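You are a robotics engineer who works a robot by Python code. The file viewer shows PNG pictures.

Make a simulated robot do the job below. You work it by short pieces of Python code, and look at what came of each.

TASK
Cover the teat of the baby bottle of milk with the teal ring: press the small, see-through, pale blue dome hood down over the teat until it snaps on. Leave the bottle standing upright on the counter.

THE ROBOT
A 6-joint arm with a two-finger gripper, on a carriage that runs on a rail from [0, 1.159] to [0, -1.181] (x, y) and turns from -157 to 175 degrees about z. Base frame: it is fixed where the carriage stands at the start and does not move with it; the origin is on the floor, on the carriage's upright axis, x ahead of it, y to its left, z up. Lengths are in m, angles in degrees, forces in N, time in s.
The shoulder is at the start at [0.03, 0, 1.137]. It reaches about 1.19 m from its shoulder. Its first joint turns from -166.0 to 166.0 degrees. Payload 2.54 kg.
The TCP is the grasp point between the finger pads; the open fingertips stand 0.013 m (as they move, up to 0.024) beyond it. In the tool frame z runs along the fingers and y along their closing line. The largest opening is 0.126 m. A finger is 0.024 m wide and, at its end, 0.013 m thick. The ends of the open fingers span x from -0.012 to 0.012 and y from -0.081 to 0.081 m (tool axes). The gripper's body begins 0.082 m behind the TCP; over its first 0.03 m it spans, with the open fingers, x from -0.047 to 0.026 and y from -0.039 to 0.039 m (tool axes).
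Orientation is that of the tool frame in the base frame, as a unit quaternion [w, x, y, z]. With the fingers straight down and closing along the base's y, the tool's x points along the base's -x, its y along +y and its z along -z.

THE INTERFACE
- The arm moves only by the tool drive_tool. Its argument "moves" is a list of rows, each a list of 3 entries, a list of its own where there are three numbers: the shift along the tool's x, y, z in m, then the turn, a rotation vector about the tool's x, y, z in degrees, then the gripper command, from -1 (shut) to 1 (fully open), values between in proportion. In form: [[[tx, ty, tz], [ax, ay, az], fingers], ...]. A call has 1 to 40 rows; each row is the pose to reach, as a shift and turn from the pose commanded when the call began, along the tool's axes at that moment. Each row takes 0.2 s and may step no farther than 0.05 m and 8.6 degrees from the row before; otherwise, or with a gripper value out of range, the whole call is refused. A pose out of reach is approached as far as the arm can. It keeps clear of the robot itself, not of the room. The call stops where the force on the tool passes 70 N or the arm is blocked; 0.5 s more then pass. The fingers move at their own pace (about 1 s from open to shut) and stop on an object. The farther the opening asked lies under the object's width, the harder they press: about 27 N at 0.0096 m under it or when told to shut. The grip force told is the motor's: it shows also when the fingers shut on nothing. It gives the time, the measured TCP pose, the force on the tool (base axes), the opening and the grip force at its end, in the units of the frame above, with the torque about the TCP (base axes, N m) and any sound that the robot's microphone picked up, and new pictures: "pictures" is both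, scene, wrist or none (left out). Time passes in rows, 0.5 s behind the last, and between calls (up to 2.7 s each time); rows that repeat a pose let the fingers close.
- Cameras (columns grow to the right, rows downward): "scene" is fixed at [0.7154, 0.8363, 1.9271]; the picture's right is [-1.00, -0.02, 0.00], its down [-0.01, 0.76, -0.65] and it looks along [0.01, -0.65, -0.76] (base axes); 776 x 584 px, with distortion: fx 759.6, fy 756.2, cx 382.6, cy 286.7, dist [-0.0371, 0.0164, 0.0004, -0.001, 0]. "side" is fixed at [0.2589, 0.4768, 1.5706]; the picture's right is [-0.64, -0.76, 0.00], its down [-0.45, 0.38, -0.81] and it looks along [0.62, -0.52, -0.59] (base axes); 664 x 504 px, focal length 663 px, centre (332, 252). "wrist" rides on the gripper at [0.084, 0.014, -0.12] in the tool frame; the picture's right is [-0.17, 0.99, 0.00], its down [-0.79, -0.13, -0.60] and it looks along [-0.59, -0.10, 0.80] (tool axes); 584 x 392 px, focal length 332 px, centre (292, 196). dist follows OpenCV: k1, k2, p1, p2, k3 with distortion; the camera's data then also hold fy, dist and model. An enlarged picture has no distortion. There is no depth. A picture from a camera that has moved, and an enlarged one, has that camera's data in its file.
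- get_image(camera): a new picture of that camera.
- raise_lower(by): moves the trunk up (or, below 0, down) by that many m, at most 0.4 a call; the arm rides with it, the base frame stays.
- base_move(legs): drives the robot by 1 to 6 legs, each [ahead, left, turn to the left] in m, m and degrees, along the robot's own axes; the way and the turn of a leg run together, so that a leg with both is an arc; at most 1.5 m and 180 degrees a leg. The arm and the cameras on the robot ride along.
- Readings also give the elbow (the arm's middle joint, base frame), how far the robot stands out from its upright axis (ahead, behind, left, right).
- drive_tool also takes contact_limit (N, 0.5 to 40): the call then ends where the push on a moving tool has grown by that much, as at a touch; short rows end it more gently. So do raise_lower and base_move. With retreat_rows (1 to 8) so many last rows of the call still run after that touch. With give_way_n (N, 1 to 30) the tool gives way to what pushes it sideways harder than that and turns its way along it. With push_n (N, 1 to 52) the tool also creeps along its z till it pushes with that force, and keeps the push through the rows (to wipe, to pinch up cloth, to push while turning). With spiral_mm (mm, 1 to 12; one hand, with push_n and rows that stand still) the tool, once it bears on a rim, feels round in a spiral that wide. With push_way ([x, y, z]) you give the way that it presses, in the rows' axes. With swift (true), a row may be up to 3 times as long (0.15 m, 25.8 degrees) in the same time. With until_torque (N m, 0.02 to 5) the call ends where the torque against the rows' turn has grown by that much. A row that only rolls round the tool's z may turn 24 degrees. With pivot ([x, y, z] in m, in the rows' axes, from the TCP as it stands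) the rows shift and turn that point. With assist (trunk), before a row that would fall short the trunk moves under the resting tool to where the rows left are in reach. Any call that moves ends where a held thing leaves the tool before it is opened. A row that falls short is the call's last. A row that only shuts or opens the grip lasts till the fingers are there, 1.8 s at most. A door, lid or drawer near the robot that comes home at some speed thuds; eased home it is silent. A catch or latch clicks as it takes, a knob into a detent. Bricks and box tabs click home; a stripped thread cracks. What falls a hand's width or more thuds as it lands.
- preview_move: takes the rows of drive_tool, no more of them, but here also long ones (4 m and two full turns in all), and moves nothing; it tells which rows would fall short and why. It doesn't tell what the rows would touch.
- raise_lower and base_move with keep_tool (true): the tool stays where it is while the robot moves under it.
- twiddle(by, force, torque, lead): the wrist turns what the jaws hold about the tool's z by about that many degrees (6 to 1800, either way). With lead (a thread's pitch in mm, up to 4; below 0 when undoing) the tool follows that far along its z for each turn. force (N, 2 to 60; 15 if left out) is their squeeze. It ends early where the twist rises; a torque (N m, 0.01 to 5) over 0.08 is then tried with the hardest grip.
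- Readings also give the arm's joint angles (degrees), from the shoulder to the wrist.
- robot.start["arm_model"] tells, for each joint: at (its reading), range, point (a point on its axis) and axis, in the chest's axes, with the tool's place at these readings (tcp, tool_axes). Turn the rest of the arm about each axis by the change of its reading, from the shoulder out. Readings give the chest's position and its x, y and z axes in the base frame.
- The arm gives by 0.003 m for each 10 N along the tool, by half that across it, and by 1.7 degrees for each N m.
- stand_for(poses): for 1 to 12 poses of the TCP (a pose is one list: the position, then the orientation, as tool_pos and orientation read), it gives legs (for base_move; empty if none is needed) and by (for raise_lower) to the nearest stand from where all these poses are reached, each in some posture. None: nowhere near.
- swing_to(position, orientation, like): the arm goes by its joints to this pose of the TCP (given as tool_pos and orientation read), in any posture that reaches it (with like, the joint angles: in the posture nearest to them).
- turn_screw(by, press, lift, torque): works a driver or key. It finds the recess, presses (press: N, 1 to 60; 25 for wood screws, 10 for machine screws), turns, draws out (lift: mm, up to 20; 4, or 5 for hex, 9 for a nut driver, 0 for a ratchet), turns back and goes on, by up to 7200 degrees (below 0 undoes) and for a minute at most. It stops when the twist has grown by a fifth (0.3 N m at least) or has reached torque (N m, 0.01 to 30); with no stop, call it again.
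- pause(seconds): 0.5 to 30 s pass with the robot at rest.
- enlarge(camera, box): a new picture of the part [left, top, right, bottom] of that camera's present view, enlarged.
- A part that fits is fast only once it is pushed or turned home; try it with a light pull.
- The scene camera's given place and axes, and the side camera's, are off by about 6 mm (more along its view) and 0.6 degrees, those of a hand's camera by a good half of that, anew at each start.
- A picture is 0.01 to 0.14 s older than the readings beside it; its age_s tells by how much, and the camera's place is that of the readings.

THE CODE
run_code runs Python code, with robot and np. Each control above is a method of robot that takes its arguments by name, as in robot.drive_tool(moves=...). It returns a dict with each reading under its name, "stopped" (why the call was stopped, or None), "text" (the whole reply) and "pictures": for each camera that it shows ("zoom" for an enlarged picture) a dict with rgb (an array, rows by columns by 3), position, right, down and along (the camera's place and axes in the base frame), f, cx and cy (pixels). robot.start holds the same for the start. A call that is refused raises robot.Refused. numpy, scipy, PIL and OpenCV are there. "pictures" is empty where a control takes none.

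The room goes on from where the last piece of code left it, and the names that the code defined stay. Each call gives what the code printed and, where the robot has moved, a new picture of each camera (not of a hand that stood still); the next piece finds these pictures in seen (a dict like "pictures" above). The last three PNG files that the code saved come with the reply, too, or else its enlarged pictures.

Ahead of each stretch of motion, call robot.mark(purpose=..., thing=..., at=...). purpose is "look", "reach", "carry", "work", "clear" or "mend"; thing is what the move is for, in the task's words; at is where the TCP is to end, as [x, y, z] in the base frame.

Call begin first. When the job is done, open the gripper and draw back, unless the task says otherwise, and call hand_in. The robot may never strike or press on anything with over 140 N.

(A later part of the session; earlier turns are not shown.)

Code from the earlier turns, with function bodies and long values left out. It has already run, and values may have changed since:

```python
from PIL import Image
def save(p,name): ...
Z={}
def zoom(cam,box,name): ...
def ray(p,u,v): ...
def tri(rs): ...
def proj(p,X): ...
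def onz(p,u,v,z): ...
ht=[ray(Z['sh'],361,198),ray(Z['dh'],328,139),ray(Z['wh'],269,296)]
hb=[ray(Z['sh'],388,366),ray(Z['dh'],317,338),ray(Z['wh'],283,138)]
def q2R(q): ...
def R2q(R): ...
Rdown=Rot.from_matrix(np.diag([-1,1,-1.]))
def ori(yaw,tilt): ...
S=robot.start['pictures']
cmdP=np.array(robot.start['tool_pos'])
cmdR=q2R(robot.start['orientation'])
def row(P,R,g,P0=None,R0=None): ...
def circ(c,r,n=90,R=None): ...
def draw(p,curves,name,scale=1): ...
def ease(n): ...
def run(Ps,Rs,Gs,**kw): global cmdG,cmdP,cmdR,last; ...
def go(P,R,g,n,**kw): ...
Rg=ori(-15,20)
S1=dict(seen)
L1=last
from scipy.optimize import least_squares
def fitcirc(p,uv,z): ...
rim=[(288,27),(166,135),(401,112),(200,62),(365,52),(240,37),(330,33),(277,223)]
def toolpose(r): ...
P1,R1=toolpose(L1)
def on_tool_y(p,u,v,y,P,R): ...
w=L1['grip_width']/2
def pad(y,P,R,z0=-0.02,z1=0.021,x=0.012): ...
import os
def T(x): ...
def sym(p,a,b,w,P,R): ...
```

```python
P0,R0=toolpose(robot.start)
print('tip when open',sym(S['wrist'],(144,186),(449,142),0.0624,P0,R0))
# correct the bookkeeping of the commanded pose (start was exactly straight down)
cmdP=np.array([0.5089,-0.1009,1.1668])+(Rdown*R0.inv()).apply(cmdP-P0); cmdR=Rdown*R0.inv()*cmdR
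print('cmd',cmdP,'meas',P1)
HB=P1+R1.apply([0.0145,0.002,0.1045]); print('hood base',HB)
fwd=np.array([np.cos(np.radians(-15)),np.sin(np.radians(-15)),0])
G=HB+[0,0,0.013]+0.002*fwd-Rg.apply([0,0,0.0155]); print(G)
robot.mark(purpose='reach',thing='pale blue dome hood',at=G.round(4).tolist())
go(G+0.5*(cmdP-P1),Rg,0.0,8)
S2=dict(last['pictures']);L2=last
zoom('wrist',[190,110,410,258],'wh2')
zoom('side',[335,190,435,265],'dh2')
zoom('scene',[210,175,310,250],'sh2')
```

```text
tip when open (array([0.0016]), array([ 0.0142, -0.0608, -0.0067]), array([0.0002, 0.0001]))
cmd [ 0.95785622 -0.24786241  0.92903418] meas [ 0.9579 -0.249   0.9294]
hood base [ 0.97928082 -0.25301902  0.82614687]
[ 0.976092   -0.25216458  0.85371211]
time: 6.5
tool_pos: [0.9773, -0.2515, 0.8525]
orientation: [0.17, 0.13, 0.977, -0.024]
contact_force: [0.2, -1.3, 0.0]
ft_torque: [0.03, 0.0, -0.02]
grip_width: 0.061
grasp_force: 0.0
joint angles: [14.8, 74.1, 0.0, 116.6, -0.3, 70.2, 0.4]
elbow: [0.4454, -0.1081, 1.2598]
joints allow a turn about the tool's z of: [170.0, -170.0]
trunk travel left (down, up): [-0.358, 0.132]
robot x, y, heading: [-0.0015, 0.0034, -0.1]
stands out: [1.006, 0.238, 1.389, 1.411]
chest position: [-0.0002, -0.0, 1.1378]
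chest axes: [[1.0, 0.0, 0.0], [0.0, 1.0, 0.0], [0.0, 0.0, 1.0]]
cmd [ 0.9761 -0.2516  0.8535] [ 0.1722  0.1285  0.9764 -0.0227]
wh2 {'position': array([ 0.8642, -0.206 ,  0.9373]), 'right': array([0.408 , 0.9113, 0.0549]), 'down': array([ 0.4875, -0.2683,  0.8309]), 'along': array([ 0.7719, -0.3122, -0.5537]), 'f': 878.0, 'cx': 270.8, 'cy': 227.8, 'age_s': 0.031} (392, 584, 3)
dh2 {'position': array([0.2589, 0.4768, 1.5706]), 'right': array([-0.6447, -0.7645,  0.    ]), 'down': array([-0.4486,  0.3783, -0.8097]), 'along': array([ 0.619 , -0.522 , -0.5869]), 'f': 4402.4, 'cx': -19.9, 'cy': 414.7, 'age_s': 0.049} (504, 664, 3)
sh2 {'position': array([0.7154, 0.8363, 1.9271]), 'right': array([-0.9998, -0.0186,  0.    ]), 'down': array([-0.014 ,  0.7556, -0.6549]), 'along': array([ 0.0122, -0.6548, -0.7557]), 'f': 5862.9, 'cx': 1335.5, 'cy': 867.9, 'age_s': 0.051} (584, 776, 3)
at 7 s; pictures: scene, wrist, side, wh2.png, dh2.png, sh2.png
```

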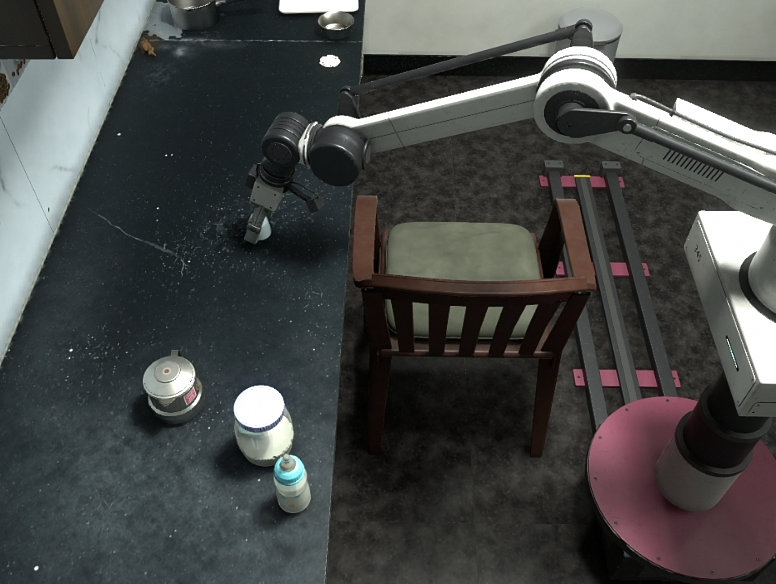

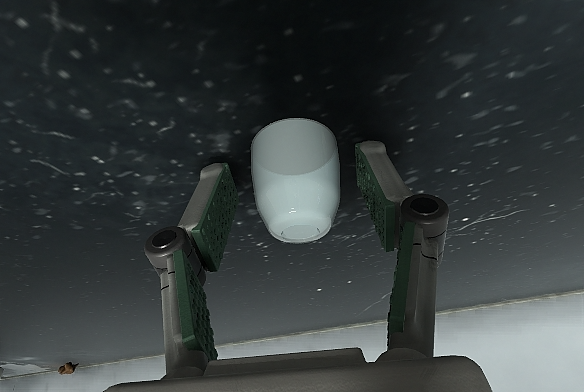

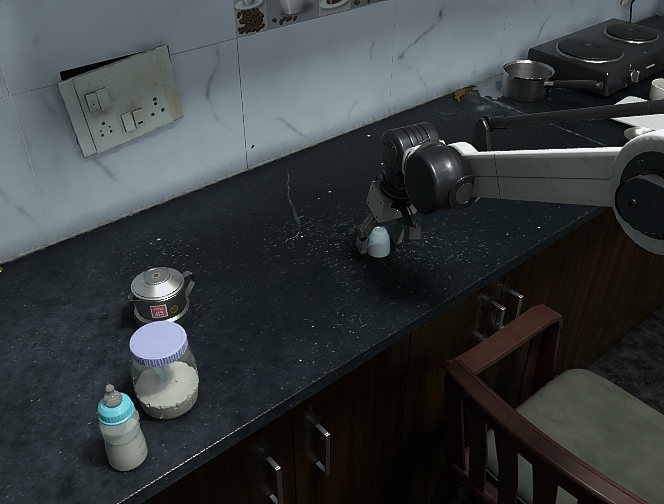

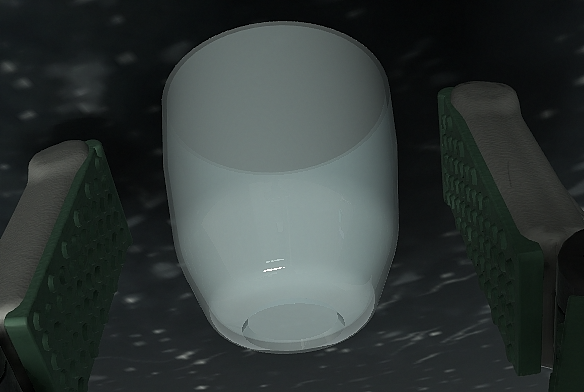

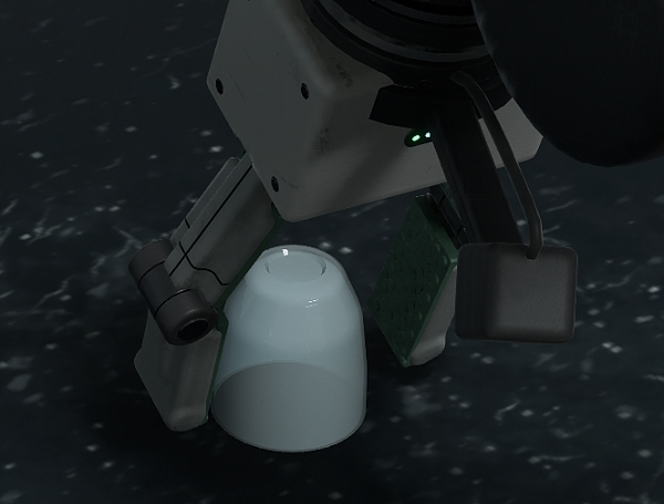

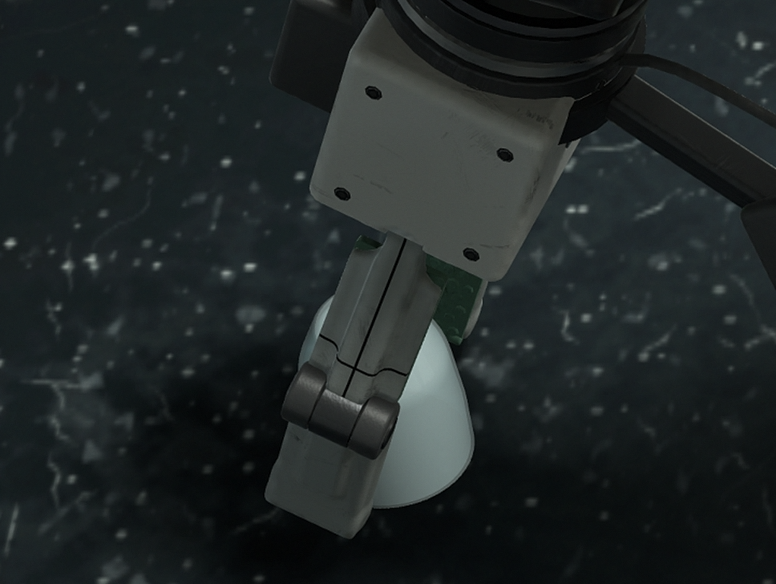

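```python
P2,R2=toolpose(L2); left=np.cross([0,0,1],fwd); B=np.array([fwd,left,[0,0,1]])
hbf=tri(hb[:2])[0]
for nm,a,b in (('R pad near',(405,366),(459,344)),('L outer near',(172,430),(351,537)),('L outer far',(135,360),(265,497))):
    x,e=tri([ray(Z['dh2'],*a),ray(Z['sh2'],*b)]); print(nm,(B@(x-hbf)).round(4),e,R2.inv().apply(x-P2).round(4))
rim2=[(280,21),(162,103),(391,92),(200,44),(350,38),(240,26),(320,25),(275,175)]
for z in (0.82,0.8225,0.825,0.8275,0.83): print(z,fitcirc(Z['wh2'],rim2,z),fitcirc(Z['wh1'],rim,z))
s=sym(Z['wh2'],(101,141),(438,90),0.0305,P2,R2);print(s)
print('near corner mid',P2+R2.apply(s[1]+[0,0.0305,0]))
```

```text
R pad near [-0.0076 -0.0336  0.0087] [np.float64(0.0014), np.float64(0.0014)] [ 0.0038 -0.0321  0.0109]
L outer near [-0.0079  0.0417  0.0096] [np.float64(0.0015), np.float64(0.0015)] [0.0039 0.0431 0.0096]
L outer far [0.014  0.0427 0.0196] [np.float64(0.0012), np.float64(0.0012)] [-0.0201  0.0442  0.0077]
0.82 (array([ 0.9883, -0.2533,  0.0227]), np.float64(0.00033)) (array([ 0.989 , -0.2539,  0.0227]), np.float64(0.00028))
0.8225 (array([ 0.9857, -0.2523,  0.0222]), np.float64(0.00032)) (array([ 0.9872, -0.2533,  0.0224]), np.float64(0.00028))
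0.825 (array([ 0.983 , -0.2513,  0.0217]), np.float64(0.00031)) (array([ 0.9853, -0.2526,  0.0221]), np.float64(0.00028))
0.8275 (array([ 0.9804, -0.2503,  0.0213]), np.float64(0.00031)) (array([ 0.9835, -0.2519,  0.0218]), np.float64(0.00027))
0.83 (array([ 0.9777, -0.2493,  0.0208]), np.float64(0.0003)) (array([ 0.9817, -0.2513,  0.0215]), np.float64(0.00027))
(array([0.0006]), array([ 0.0085, -0.0299,  0.0166]), array([-0.0002, -0.0001]))
near corner mid [ 0.97514077 -0.25034386  0.83400213]
at 7 s; pictures: none, as the robot has not moved
```

```python
gs=[-0.12,-0.24,-0.33,-0.42,-0.52,-0.6]
run([cmdP]*len(gs),[cmdR]*len(gs),gs)
L3=last
zoom('wrist',[190,110,410,258],'wh3')
zoom('side',[335,190,435,265],'dh3')
zoom('scene',[210,175,310,250],'sh3')
```

```text
time: 8.7
tool_pos: [0.9773, -0.2516, 0.8524]
orientation: [0.17, 0.13, 0.977, -0.024]
contact_force: [0.0, -0.3, -0.7]
mean force: [0.08, -0.06, 0.16]
ft_torque: [0.02, 0.01, 0.04]
grip_width: 0.0436
grasp_force: 26.0
joint angles: [14.9, 74.2, 0.0, 116.6, -0.3, 70.2, 0.4]
elbow: [0.4454, -0.1081, 1.2598]
joints allow a turn about the tool's z of: [170.0, -170.0]
trunk travel left (down, up): [-0.358, 0.132]
robot x, y, heading: [-0.0015, 0.0034, -0.1]
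stands out: [1.004, 0.238, 1.389, 1.411]
chest position: [-0.0002, -0.0, 1.1378]
chest axes: [[1.0, 0.0, 0.0], [0.0, 1.0, 0.0], [0.0, 0.0, 1.0]]
cmd [ 0.9761 -0.2516  0.8535] [ 0.1722  0.1285  0.9764 -0.0227]
wh3 {'position': array([ 0.8642, -0.2061,  0.9372]), 'right': array([0.4081, 0.9113, 0.0549]), 'down': array([ 0.4875, -0.2684,  0.8309]), 'along': array([ 0.7719, -0.3123, -0.5537]), 'f': 878.0, 'cx': 270.8, 'cy': 227.8, 'age_s': 0.04} (392, 584, 3)
dh3 {'position': array([0.2589, 0.4768, 1.5706]), 'right': array([-0.6447, -0.7645,  0.    ]), 'down': array([-0.4486,  0.3783, -0.8097]), 'along': array([ 0.619 , -0.522 , -0.5869]), 'f': 4402.4, 'cx': -19.9, 'cy': 414.7, 'age_s': 0.024} (504, 664, 3)
sh3 {'position': array([0.7154, 0.8363, 1.9271]), 'right': array([-0.9998, -0.0186,  0.    ]), 'down': array([-0.014 ,  0.7556, -0.6549]), 'along': array([ 0.0122, -0.6548, -0.7557]), 'f': 5862.9, 'cx': 1335.5, 'cy': 867.9, 'age_s': 0.027} (584, 776, 3)
at 9 s; pictures: scene, wrist, side, wh3.png, dh3.png, sh3.png
```

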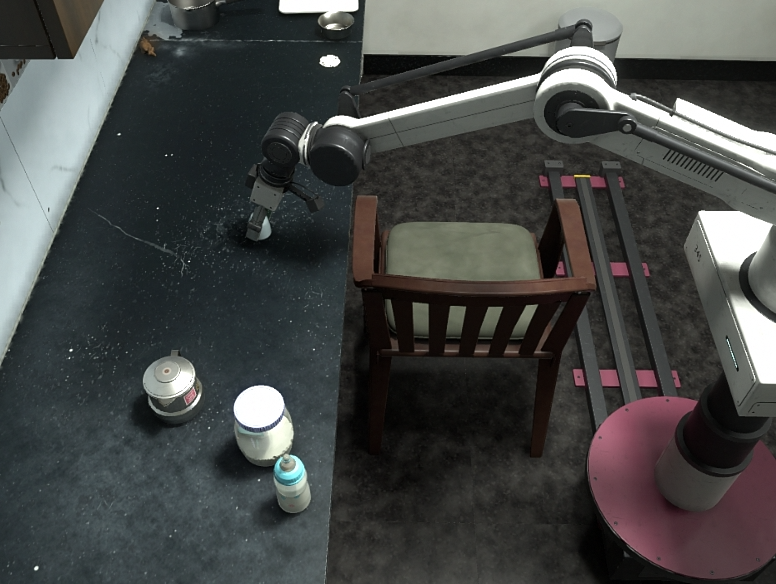

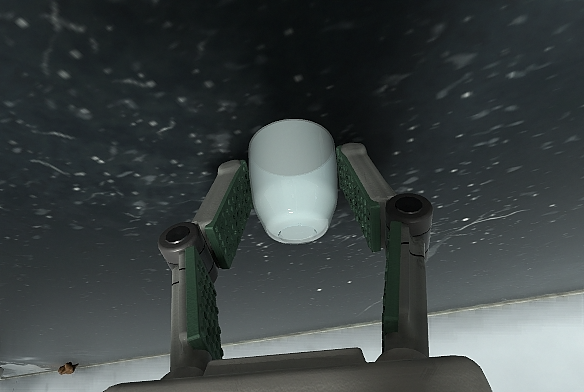

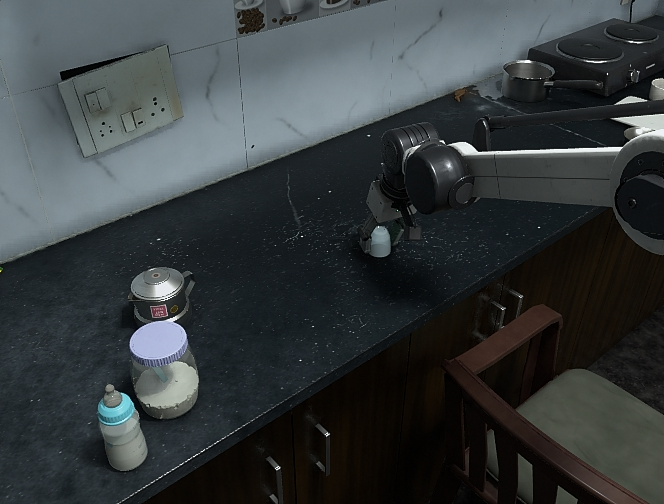

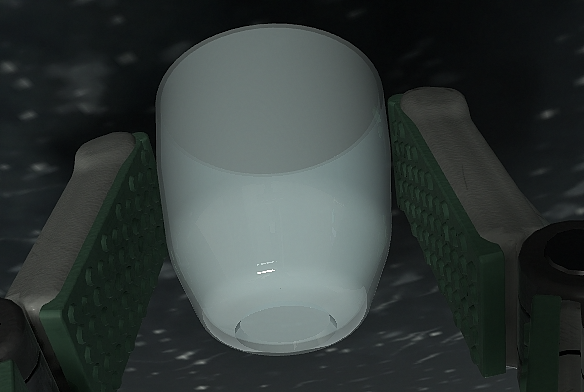

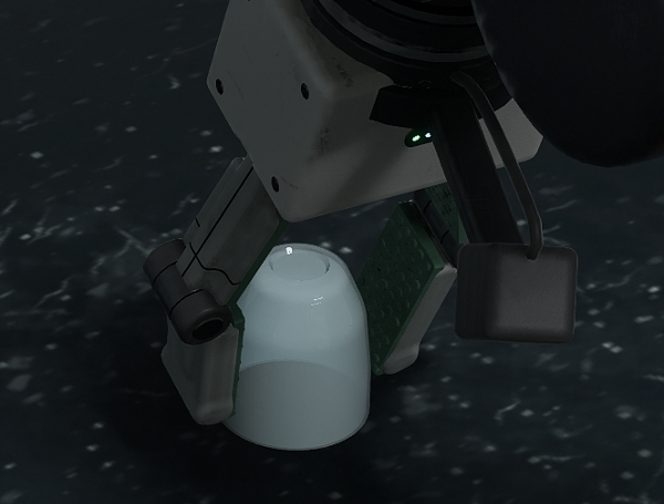

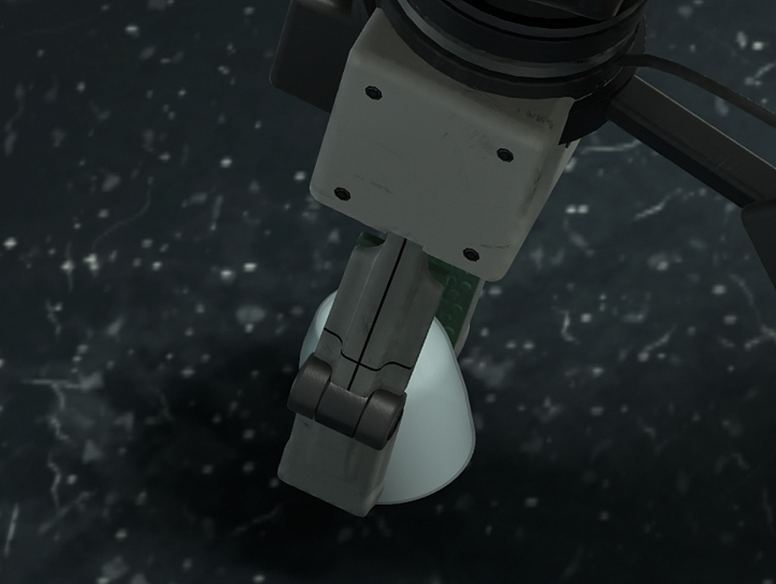

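```python
Rb=ori(20,20); fb=np.array([np.cos(np.radians(20)),np.sin(np.radians(20)),0]); lb=np.cross([0,0,1],fb)
H=np.array([0.855,0.3247,1.006])-0.003*fb
A=cmdP.copy()
ctrl=np.array([A,A+[-0.005,0,0.16],A+[-0.04,0.10,0.24],H+[0.01,-0.06,0.075],H+[0,0,0.05],H])
from math import comb
tt=np.linspace(0,1,500); C=sum(comb(5,i)*(tt**i*(1-tt)**(5-i))[:,None]*ctrl[i] for i in range(6))
sl=np.r_[0,np.cumsum(np.linalg.norm(np.diff(C,axis=0),axis=1))]; print(sl[-1])
s=ease(25)
Ps=[np.array([np.interp(k*sl[-1],sl,C[:,j]) for j in range(3)]) for k in s]
Rs=[ori(-15+35*k,20) for k in s]
print(np.round(Ps,3)[::2])
pv=robot.preview_move(moves=[row(P,R,-0.6) for P,R in zip(Ps,Rs)])['text'];print(pv)
if 'every row is in reach' in pv:
    robot.mark(purpose='carry',thing='pale blue dome hood',at=H.round(4).tolist())
    run(Ps,Rs,[-0.6]*len(Ps)); L4=last
    zoom('wrist',[100,0,490,262],'w4')
    zoom('side',[30,320,210,457],'d4')
    zoom('scene',[215,410,365,523],'s4')
```

```text
0.7175752813178629
[[ 0.976 -0.252  0.856]
 [ 0.975 -0.25   0.879]
 [ 0.971 -0.242  0.921]
 [ 0.962 -0.21   0.972]
 [ 0.946 -0.15   1.015]
 [ 0.929 -0.071  1.042]
 [ 0.911  0.016  1.058]
 [ 0.893  0.102  1.064]
 [ 0.878  0.182  1.063]
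 [ 0.865  0.25   1.055]
 [ 0.856  0.299  1.04 ]
 [ 0.852  0.322  1.017]
 [ 0.852  0.324  1.006]]
every row is in reach
time: 11.1
tool_pos: [0.9412, -0.128, 1.0229]
orientation: [0.175, 0.033, 0.984, -0.009]
contact_force: [0.2, 0.3, 0.3]
ft_torque: [-0.02, 0.03, -0.01]
grip_width: 0.024
grasp_force: 0.0
joint angles: [8.3, 53.3, 0.0, 112.9, 1.3, 69.7, -4.7]
elbow: [0.3833, -0.0538, 1.4034]
joints allow a turn about the tool's z of: [170.0, -160.0]
trunk travel left (down, up): [-0.358, 0.132]
robot x, y, heading: [-0.0015, 0.0034, -0.1]
stands out: [0.963, 0.238, 1.389, 1.411]
chest position: [-0.0, -0.0002, 1.1378]
chest axes: [[1.0, -0.0002, -0.0002], [0.0002, 1.0, 0.0002], [0.0002, -0.0002, 1.0]]
heard: thud
stopped in row 10: the held thing left the tool; the commanded pose is now the measured one
cmd [0.8522 0.3237 1.006 ] [ 0.171  -0.171   0.9698  0.0302]
w4 {'position': array([ 0.8216, -0.1056,  1.1068]), 'right': array([0.2217, 0.9737, 0.0528]), 'down': array([ 0.5253, -0.1649,  0.8348]), 'along': array([ 0.8216, -0.1573, -0.548 ]), 'f': 496.0, 'cx': 287.5, 'cy': 293.3, 'age_s': 0.026} (392, 584, 3)
d4 {'position': array([0.2589, 0.4768, 1.5706]), 'right': array([-0.6447, -0.7645,  0.    ]), 'down': array([-0.4486,  0.3783, -0.8097]), 'along': array([ 0.619 , -0.522 , -0.5869]), 'f': 2439.1, 'cx': 1111.9, 'cy': -250.2, 'age_s': 0.021} (504, 664, 3)
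s4 {'position': array([0.7154, 0.8363, 1.9271]), 'right': array([-0.9998, -0.0186,  0.    ]), 'down': array([-0.014 ,  0.7556, -0.6549]), 'along': array([ 0.0122, -0.6548, -0.7557]), 'f': 3875.8, 'cx': 861.9, 'cy': -632.8, 'age_s': 0.029} (584, 776, 3)
at 12 s; pictures: scene, wrist, side, w4.png, d4.png, s4.png
```

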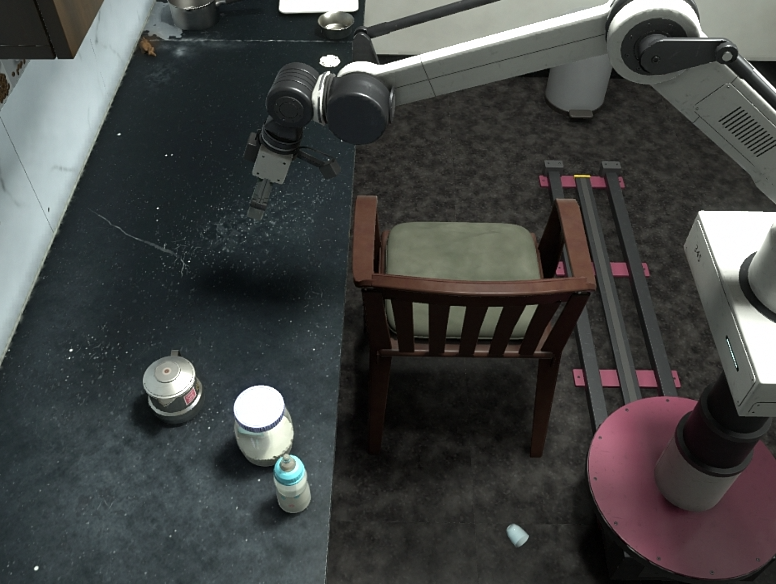

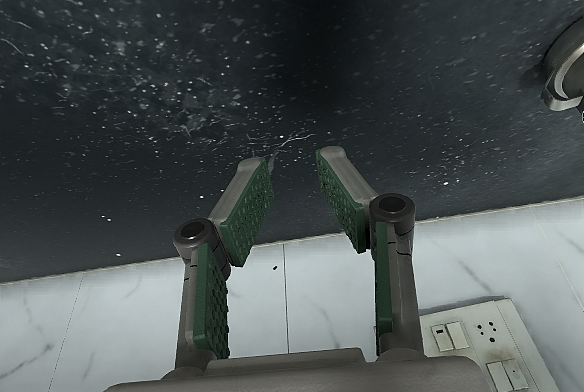

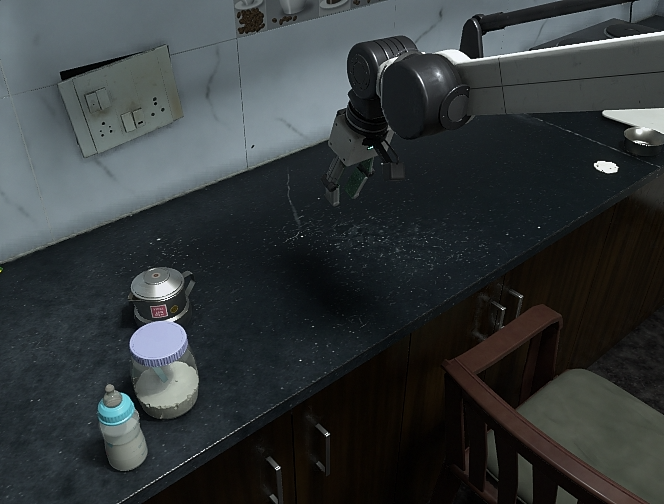

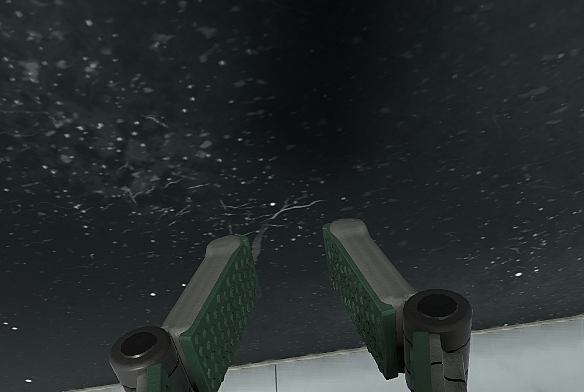

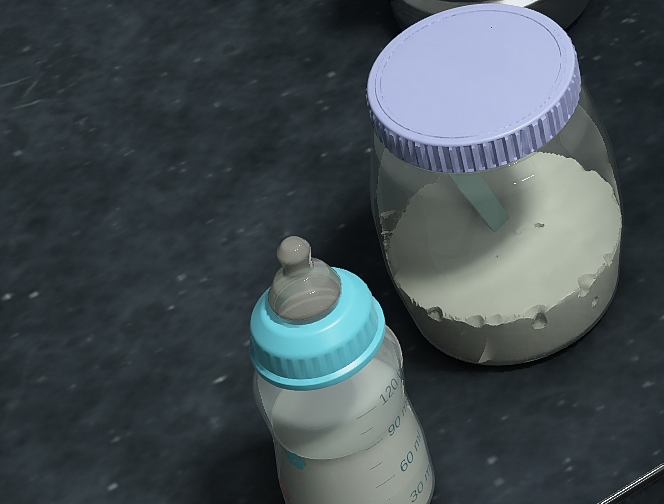

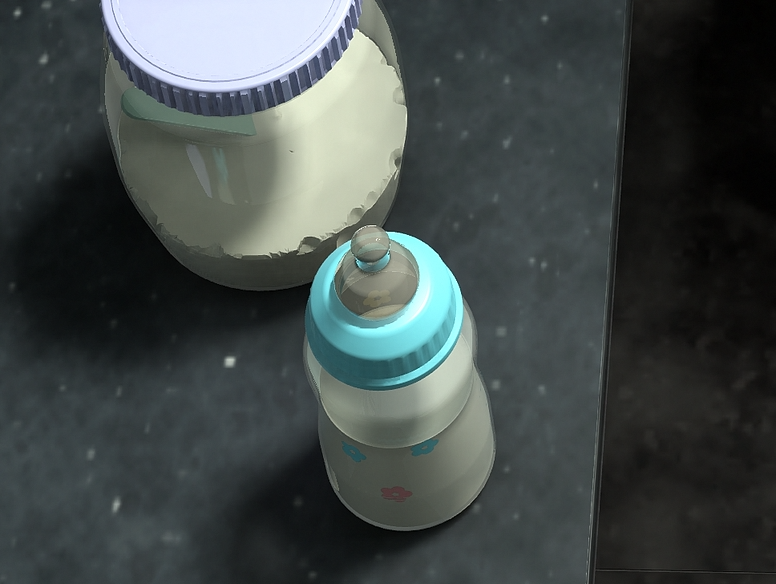

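```python
cmdP,cmdR=toolpose(last); cmdG=-0.6
zoom('scene',[477,505,557,565],'sf5')
zoom('scene',[340,330,680,584],'sf5w')
p=robot.get_image(camera='scene')['pictures']['scene']; save(p,'s5.png')
print(onz(Z['sf5'],388,292,0.02))
for nm,u,v,z in (('leg R',537,456,0),('leg L',377,452,0)): print(nm,onz(S['scene'],u,v,z))
X=onz(Z['sf5'],388,292,0.02)
for t in (-45,-30,-15,0,15,30):
    for z in (0.03,0.06):
        print(t,z,robot.stand_for(poses=[[X[0],X[1],z]+R2q(ori(0,t))])['text'].replace('\n',' | '))
```

```text
sf5 {'position': array([0.7154, 0.8363, 1.9271]), 'right': array([-0.9998, -0.0186,  0.    ]), 'down': array([-0.014 ,  0.7556, -0.6549]), 'along': array([ 0.0122, -0.6548, -0.7557]), 'f': 7228.7, 'cx': -899.4, 'cy': -2094.4, 'age_s': 0.024} (584, 776, 3)
sf5w {'position': array([0.7154, 0.8363, 1.9271]), 'right': array([-0.9998, -0.0186,  0.    ]), 'down': array([-0.014 ,  0.7556, -0.6549]), 'along': array([ 0.0122, -0.6548, -0.7557]), 'f': 1716.2, 'cx': 96.3, 'cy': -98.3, 'age_s': 0.024} (584, 776, 3)
[0.38087433 0.03439774 0.02      ]
leg R [ 3.00732576e-01 -2.08951161e-01 -2.22044605e-16]
leg L [ 0.75079768 -0.21314884  0.        ]
-45 0.03 legs: None | by: None
-45 0.06 legs: None | by: None
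-30 0.03 legs: None | by: None
-30 0.06 legs: None | by: None
-15 0.03 legs: None | by: None
-15 0.06 legs: None | by: None
0 0.03 legs: None | by: None
0 0.06 legs: None | by: None
15 0.03 legs: None | by: None
15 0.06 legs: None | by: None
30 0.03 legs: None | by: None
30 0.06 legs: None | by: None
at 14 s; pictures: scene, wrist, side, sf5.png, sf5w.png, s5.png
```

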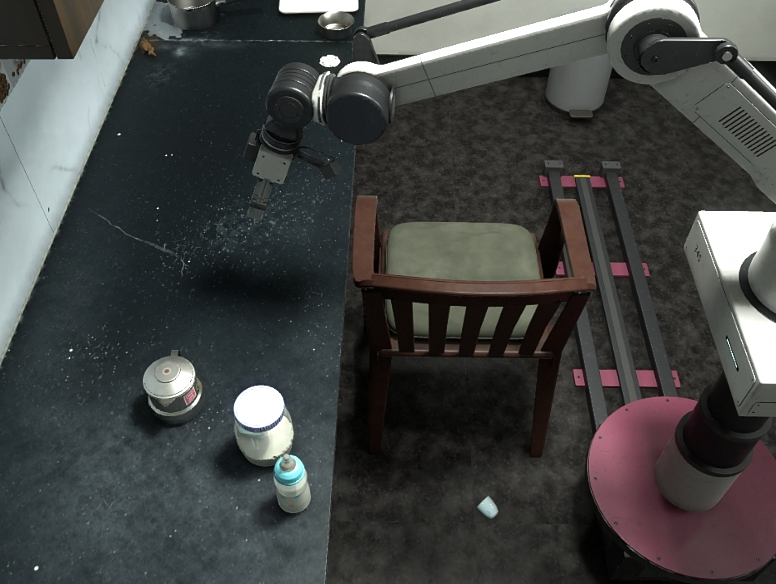

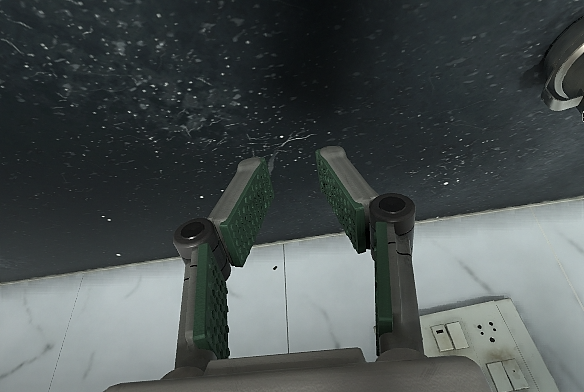

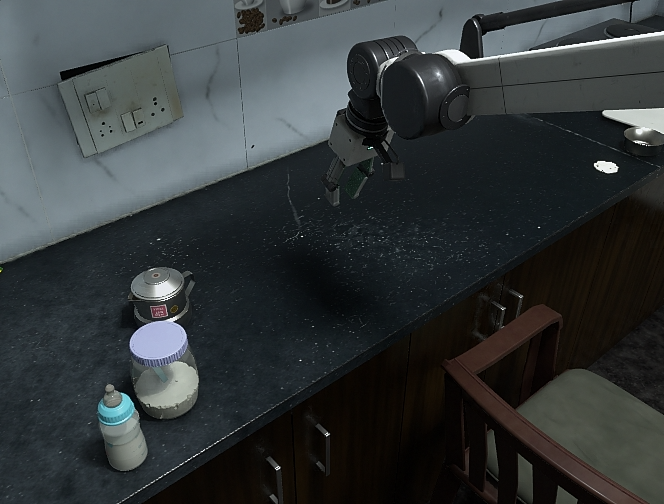

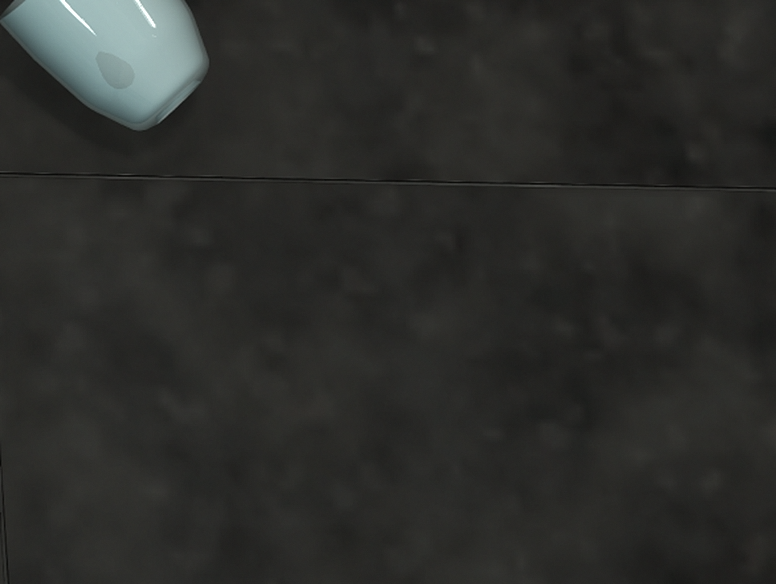

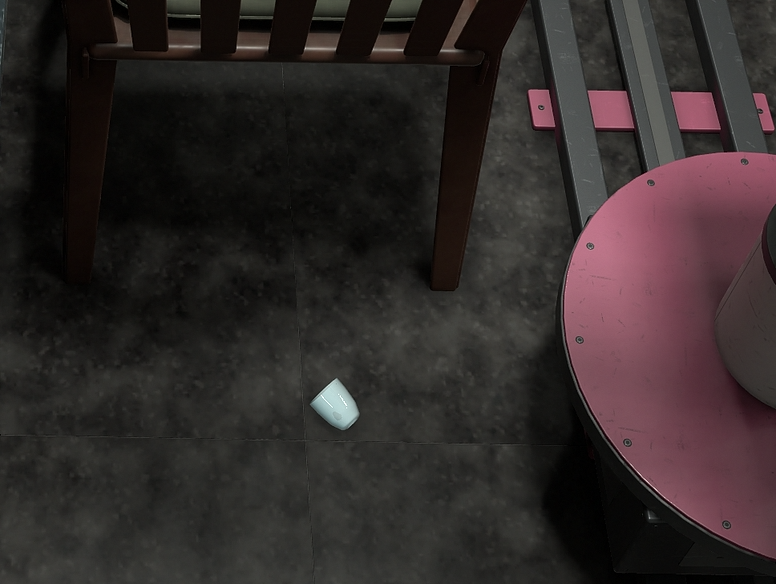

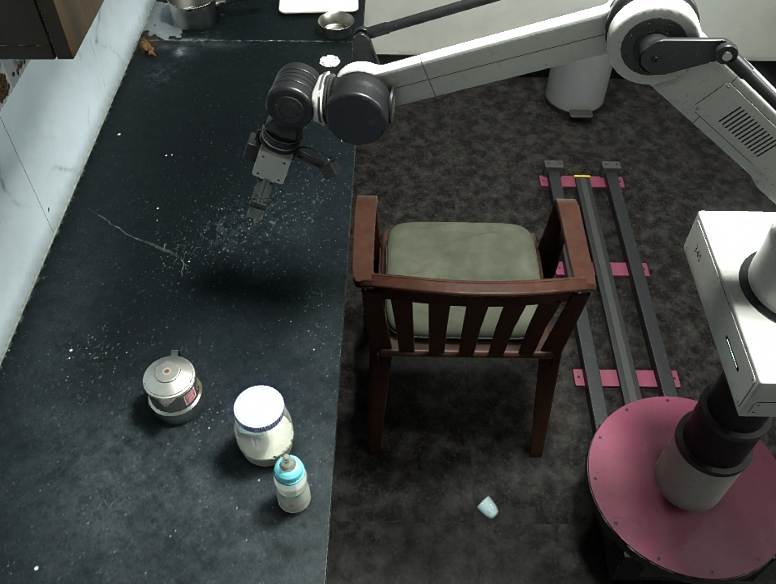

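```python
for z in (0.15,0.18,0.19,0.2,0.21,0.22,0.25):
    print(z,robot.stand_for(poses=[[0.455,-0.05,z]+R2q(ori(-45,0))])['text'].replace('\n',' | '),'||',robot.stand_for(poses=[[0.68,0,z]+R2q(ori(0,0))])['text'].replace('\n',' | '))
zoom('side',[484,20,664,157],'a1')
zoom('scene',[130,0,380,100],'a2')
zoom('scene',[447,477,527,537],'a3')
print(onz(Z['a3'],388,292,0.02))
```

```text
0.15 legs: None | by: None || legs: None | by: None
0.18 legs: None | by: None || legs: None | by: None
0.19 legs: None | by: None || legs: None | by: None
0.2 legs: None | by: None || legs: None | by: None
0.21 legs: None | by: None || legs: None | by: None
0.22 legs: None | by: None || legs: None | by: None
0.25 legs: [[-0.0001, -0.5252, 0.0]] | by: -0.3 || legs: None | by: None
a1 {'position': array([0.2589, 0.4768, 1.5706]), 'right': array([-0.6447, -0.7645,  0.    ]), 'down': array([-0.4486,  0.3783, -0.8097]), 'along': array([ 0.619 , -0.522 , -0.5869]), 'f': 2439.1, 'cx': -557.4, 'cy': 853.5, 'age_s': 0.021} (504, 664, 3)
a2 {'position': array([0.7154, 0.8363, 1.9271]), 'right': array([-0.9998, -0.0186,  0.    ]), 'down': array([-0.014 ,  0.7556, -0.6549]), 'along': array([ 0.0122, -0.6548, -0.7557]), 'f': 2339.2, 'cx': 783.6, 'cy': 936.5, 'age_s': 0.024} (584, 776, 3)
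a3 {'position': array([0.7154, 0.8363, 1.9271]), 'right': array([-0.9998, -0.0186,  0.    ]), 'down': array([-0.014 ,  0.7556, -0.6549]), 'along': array([ 0.0122, -0.6548, -0.7557]), 'f': 7258.4, 'cx': -614.8, 'cy': -1831.6, 'age_s': 0.024} (584, 776, 3)
[ 0.45363456 -0.04205816  0.02      ]
at 14 s; pictures: scene, wrist, side, a1.png, a2.png, a3.png
```

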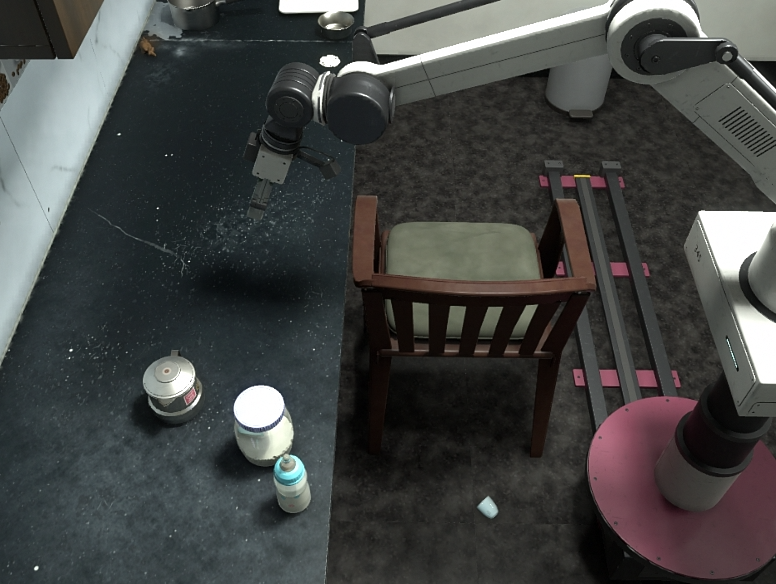

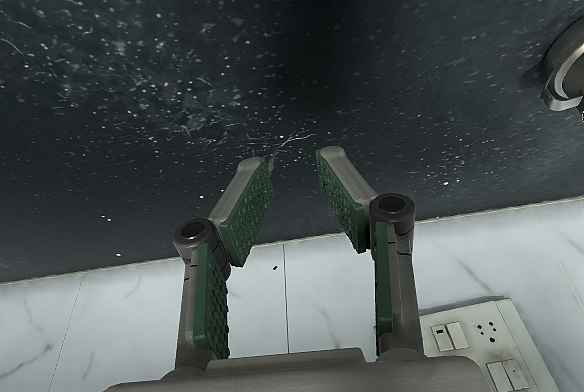

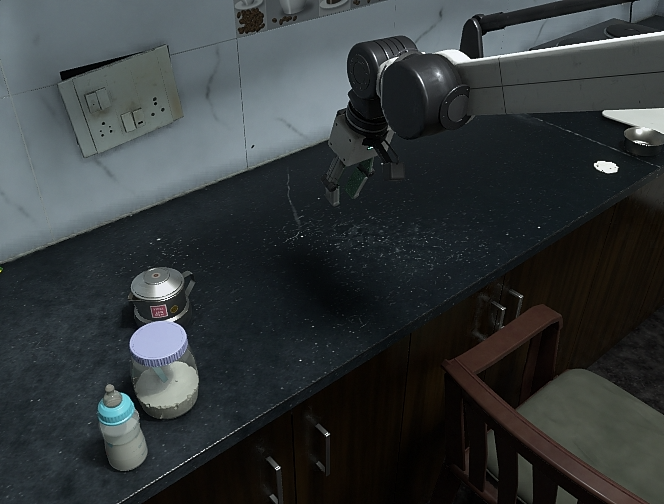

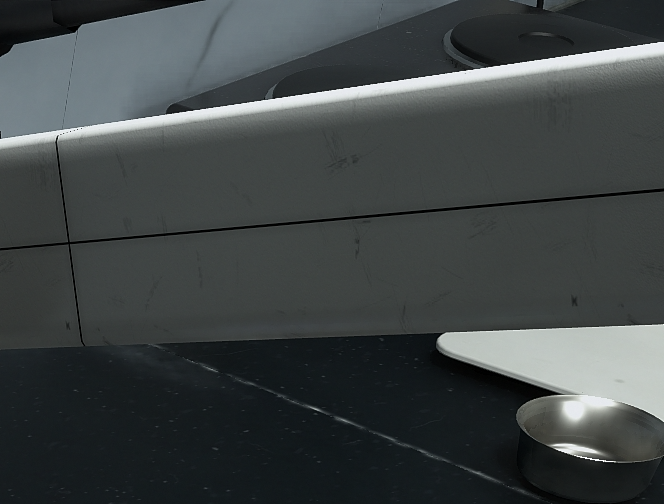

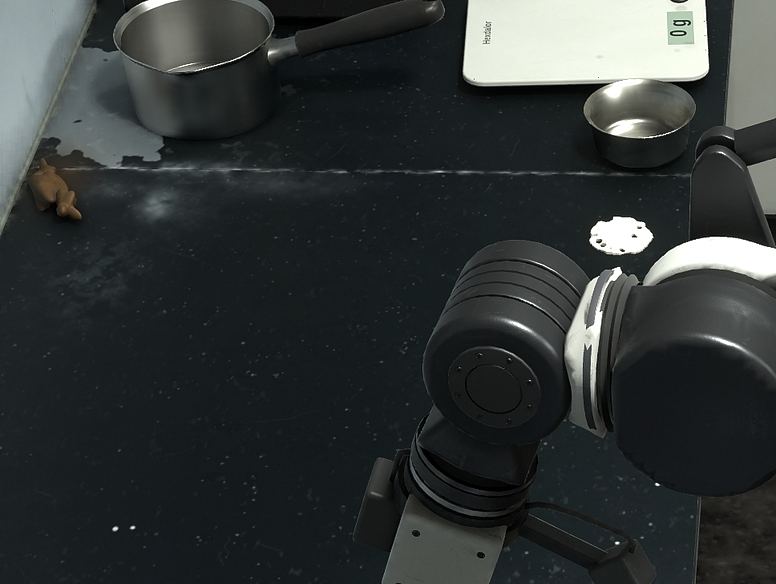

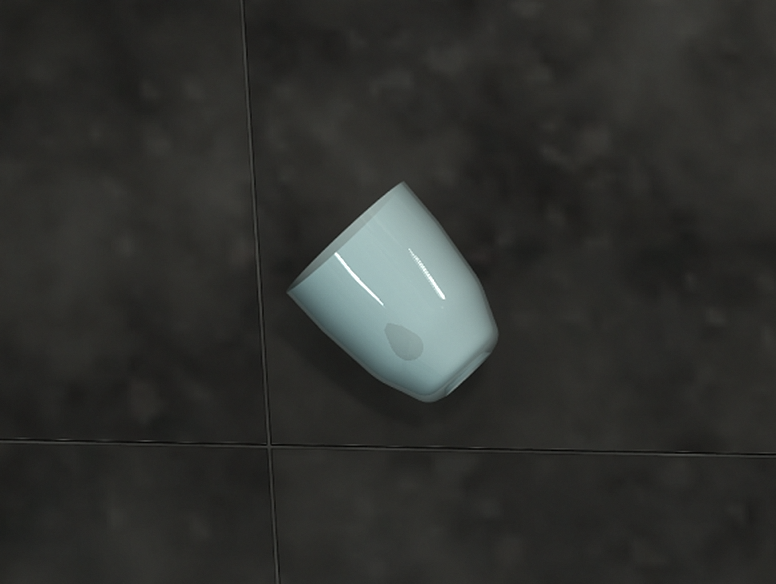

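```python
Image.fromarray(np.asarray(S['side']['rgb'])[30:140,470:640].astype(np.uint8)).resize((1020,660),Image.LANCZOS).save('c1.png')
Image.fromarray(np.asarray(S1['side']['rgb'])[0:140,470:664].astype(np.uint8)).resize((970,700),Image.LANCZOS).save('c2.png')
print('rim centre',tri([ray(Z['a2'],194,31),ray(S['side'],528.5,69.5)]))
print('handle root',tri([ray(Z['a2'],297,44),ray(S['side'],555,83)]))
for z in (0.9,0.92,0.94): print('handle end',onz(Z['a2'],443,10,z),proj(S['side'],onz(Z['a2'],443,10,z)))
print(robot.preview_move(moves=[row([0.86,0.18,1.22],ori(72,30),0.0)])['text'])
```

```text
rim centre (array([ 1.26225251, -1.07509277,  0.90842983]), [np.float64(0.0003), np.float64(0.0003)])
handle root (array([ 1.1749631 , -1.07667694,  0.89614988]), [np.float64(0.0006), np.float64(0.0006)])
handle end [ 1.05338885 -1.1325265   0.9       ] [607.93993974  89.75704501]
handle end [ 1.04680743 -1.09418892  0.92      ] [603.95470812  86.81209298]
handle end [ 1.04022601 -1.05585134  0.94      ] [599.79682104  83.7395544 ]
every row is in reach
at 14 s; pictures: scene, wrist, side, c1.png, c2.png
```

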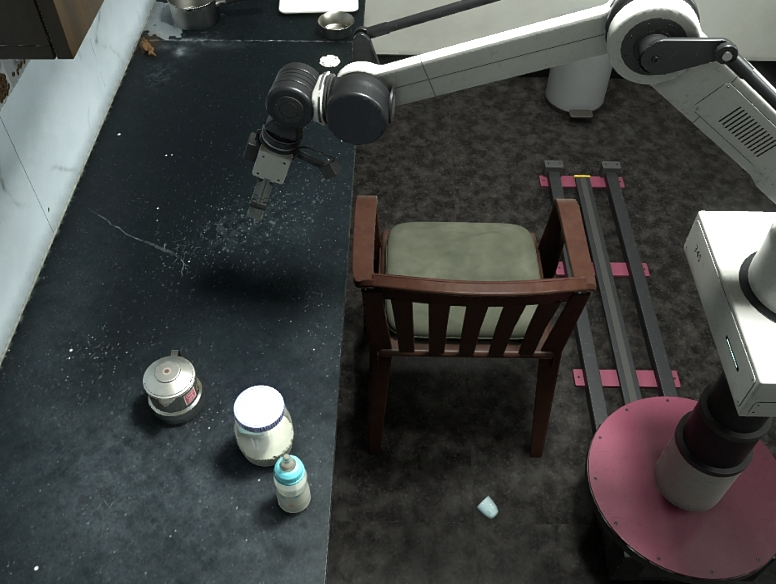

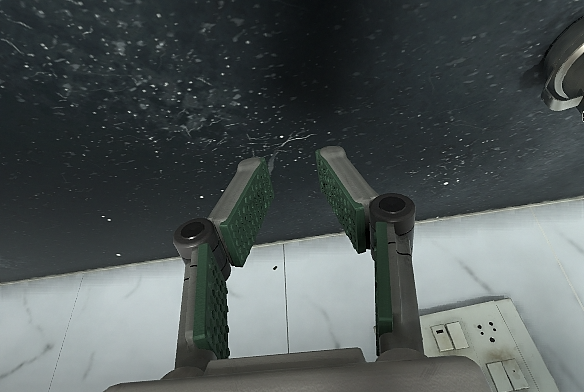

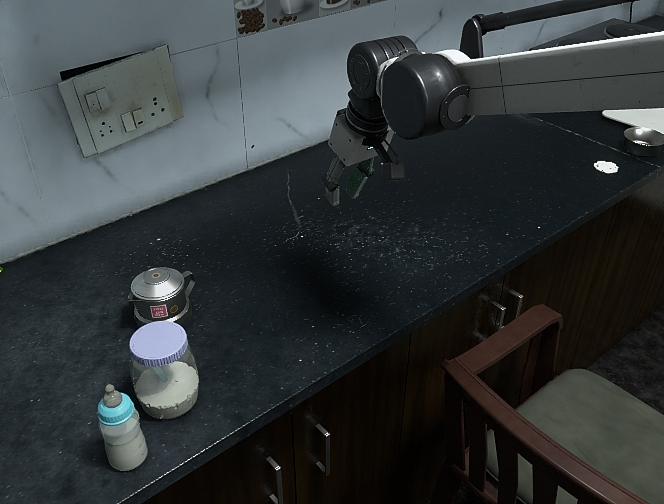

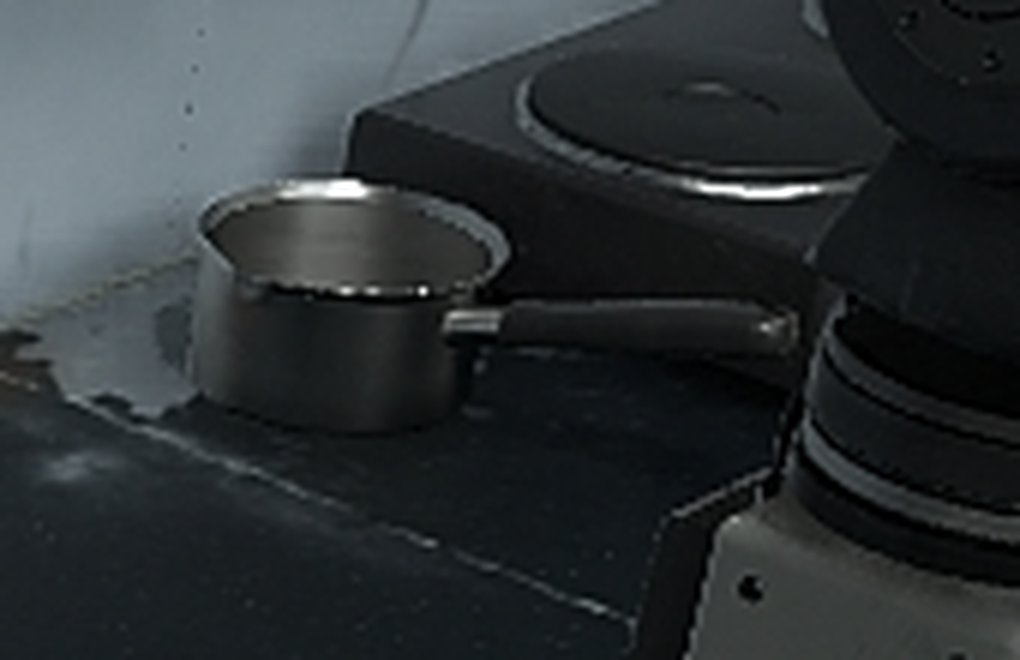

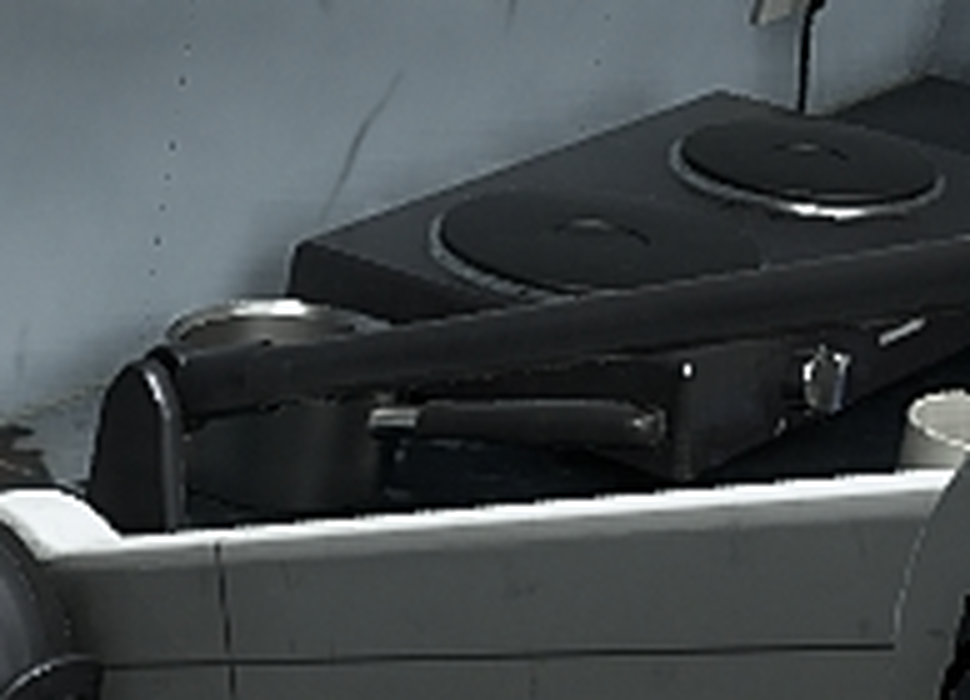

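```python
def run(Ps,Rs,Gs,**kw):
    global cmdP,cmdR,cmdG,last
    rows=[row(P,R,g) for P,R,g in zip(Ps,Rs,Gs)]
    last=robot.drive_tool(moves=rows,**kw)
    cmdP=np.array(Ps[-1],float);cmdR=Rs[-1];cmdG=Gs[-1]
    if last['stopped']: cmdP,cmdR=toolpose(last)
    print(last['text']); print('cmd',cmdP.round(4),np.round(R2q(cmdR),4))
    return last
def zoom(cam,box,name):
    p=robot.enlarge(camera=cam,box=[int(b) for b in box])['pictures']['zoom']; Z[name]=p; save(p,name+'.png'); return p
robot.mark(purpose='look',thing='something to fetch the fallen hood with',at=[0.88,0.12,1.15])
go([0.88,0.12,1.15],ori(72,30),0.0,16)
S6=dict(last['pictures'])
zoom('wrist',[100,130,490,392],'w6')
```

```text
time: 17.4
tool_pos: [0.8796, 0.1204, 1.1502]
orientation: [0.211, -0.567, 0.782, 0.151]
contact_force: [-0.1, 0.5, 0.2]
ft_torque: [0.01, 0.02, -0.02]
grip_width: 0.06
grasp_force: 0.1
joint angles: [-0.6, 44.4, 0.0, 104.5, 28.7, 80.6, -73.7]
elbow: [0.3439, 0.0045, 1.4578]
joints allow a turn about the tool's z of: [240.0, -90.0]
trunk travel left (down, up): [-0.358, 0.132]
robot x, y, heading: [-0.0015, 0.0034, -0.1]
stands out: [0.93, 0.238, 1.389, 1.411]
chest position: [-0.0003, -0.0, 1.1378]
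chest axes: [[1.0, 0.0, 0.0001], [0.0, 1.0, 0.0], [-0.0001, 0.0, 1.0]]
cmd [0.88 0.12 1.15] [ 0.2094 -0.5678  0.7815  0.1521]
at 17 s; pictures: scene, wrist, side, w6.png
```

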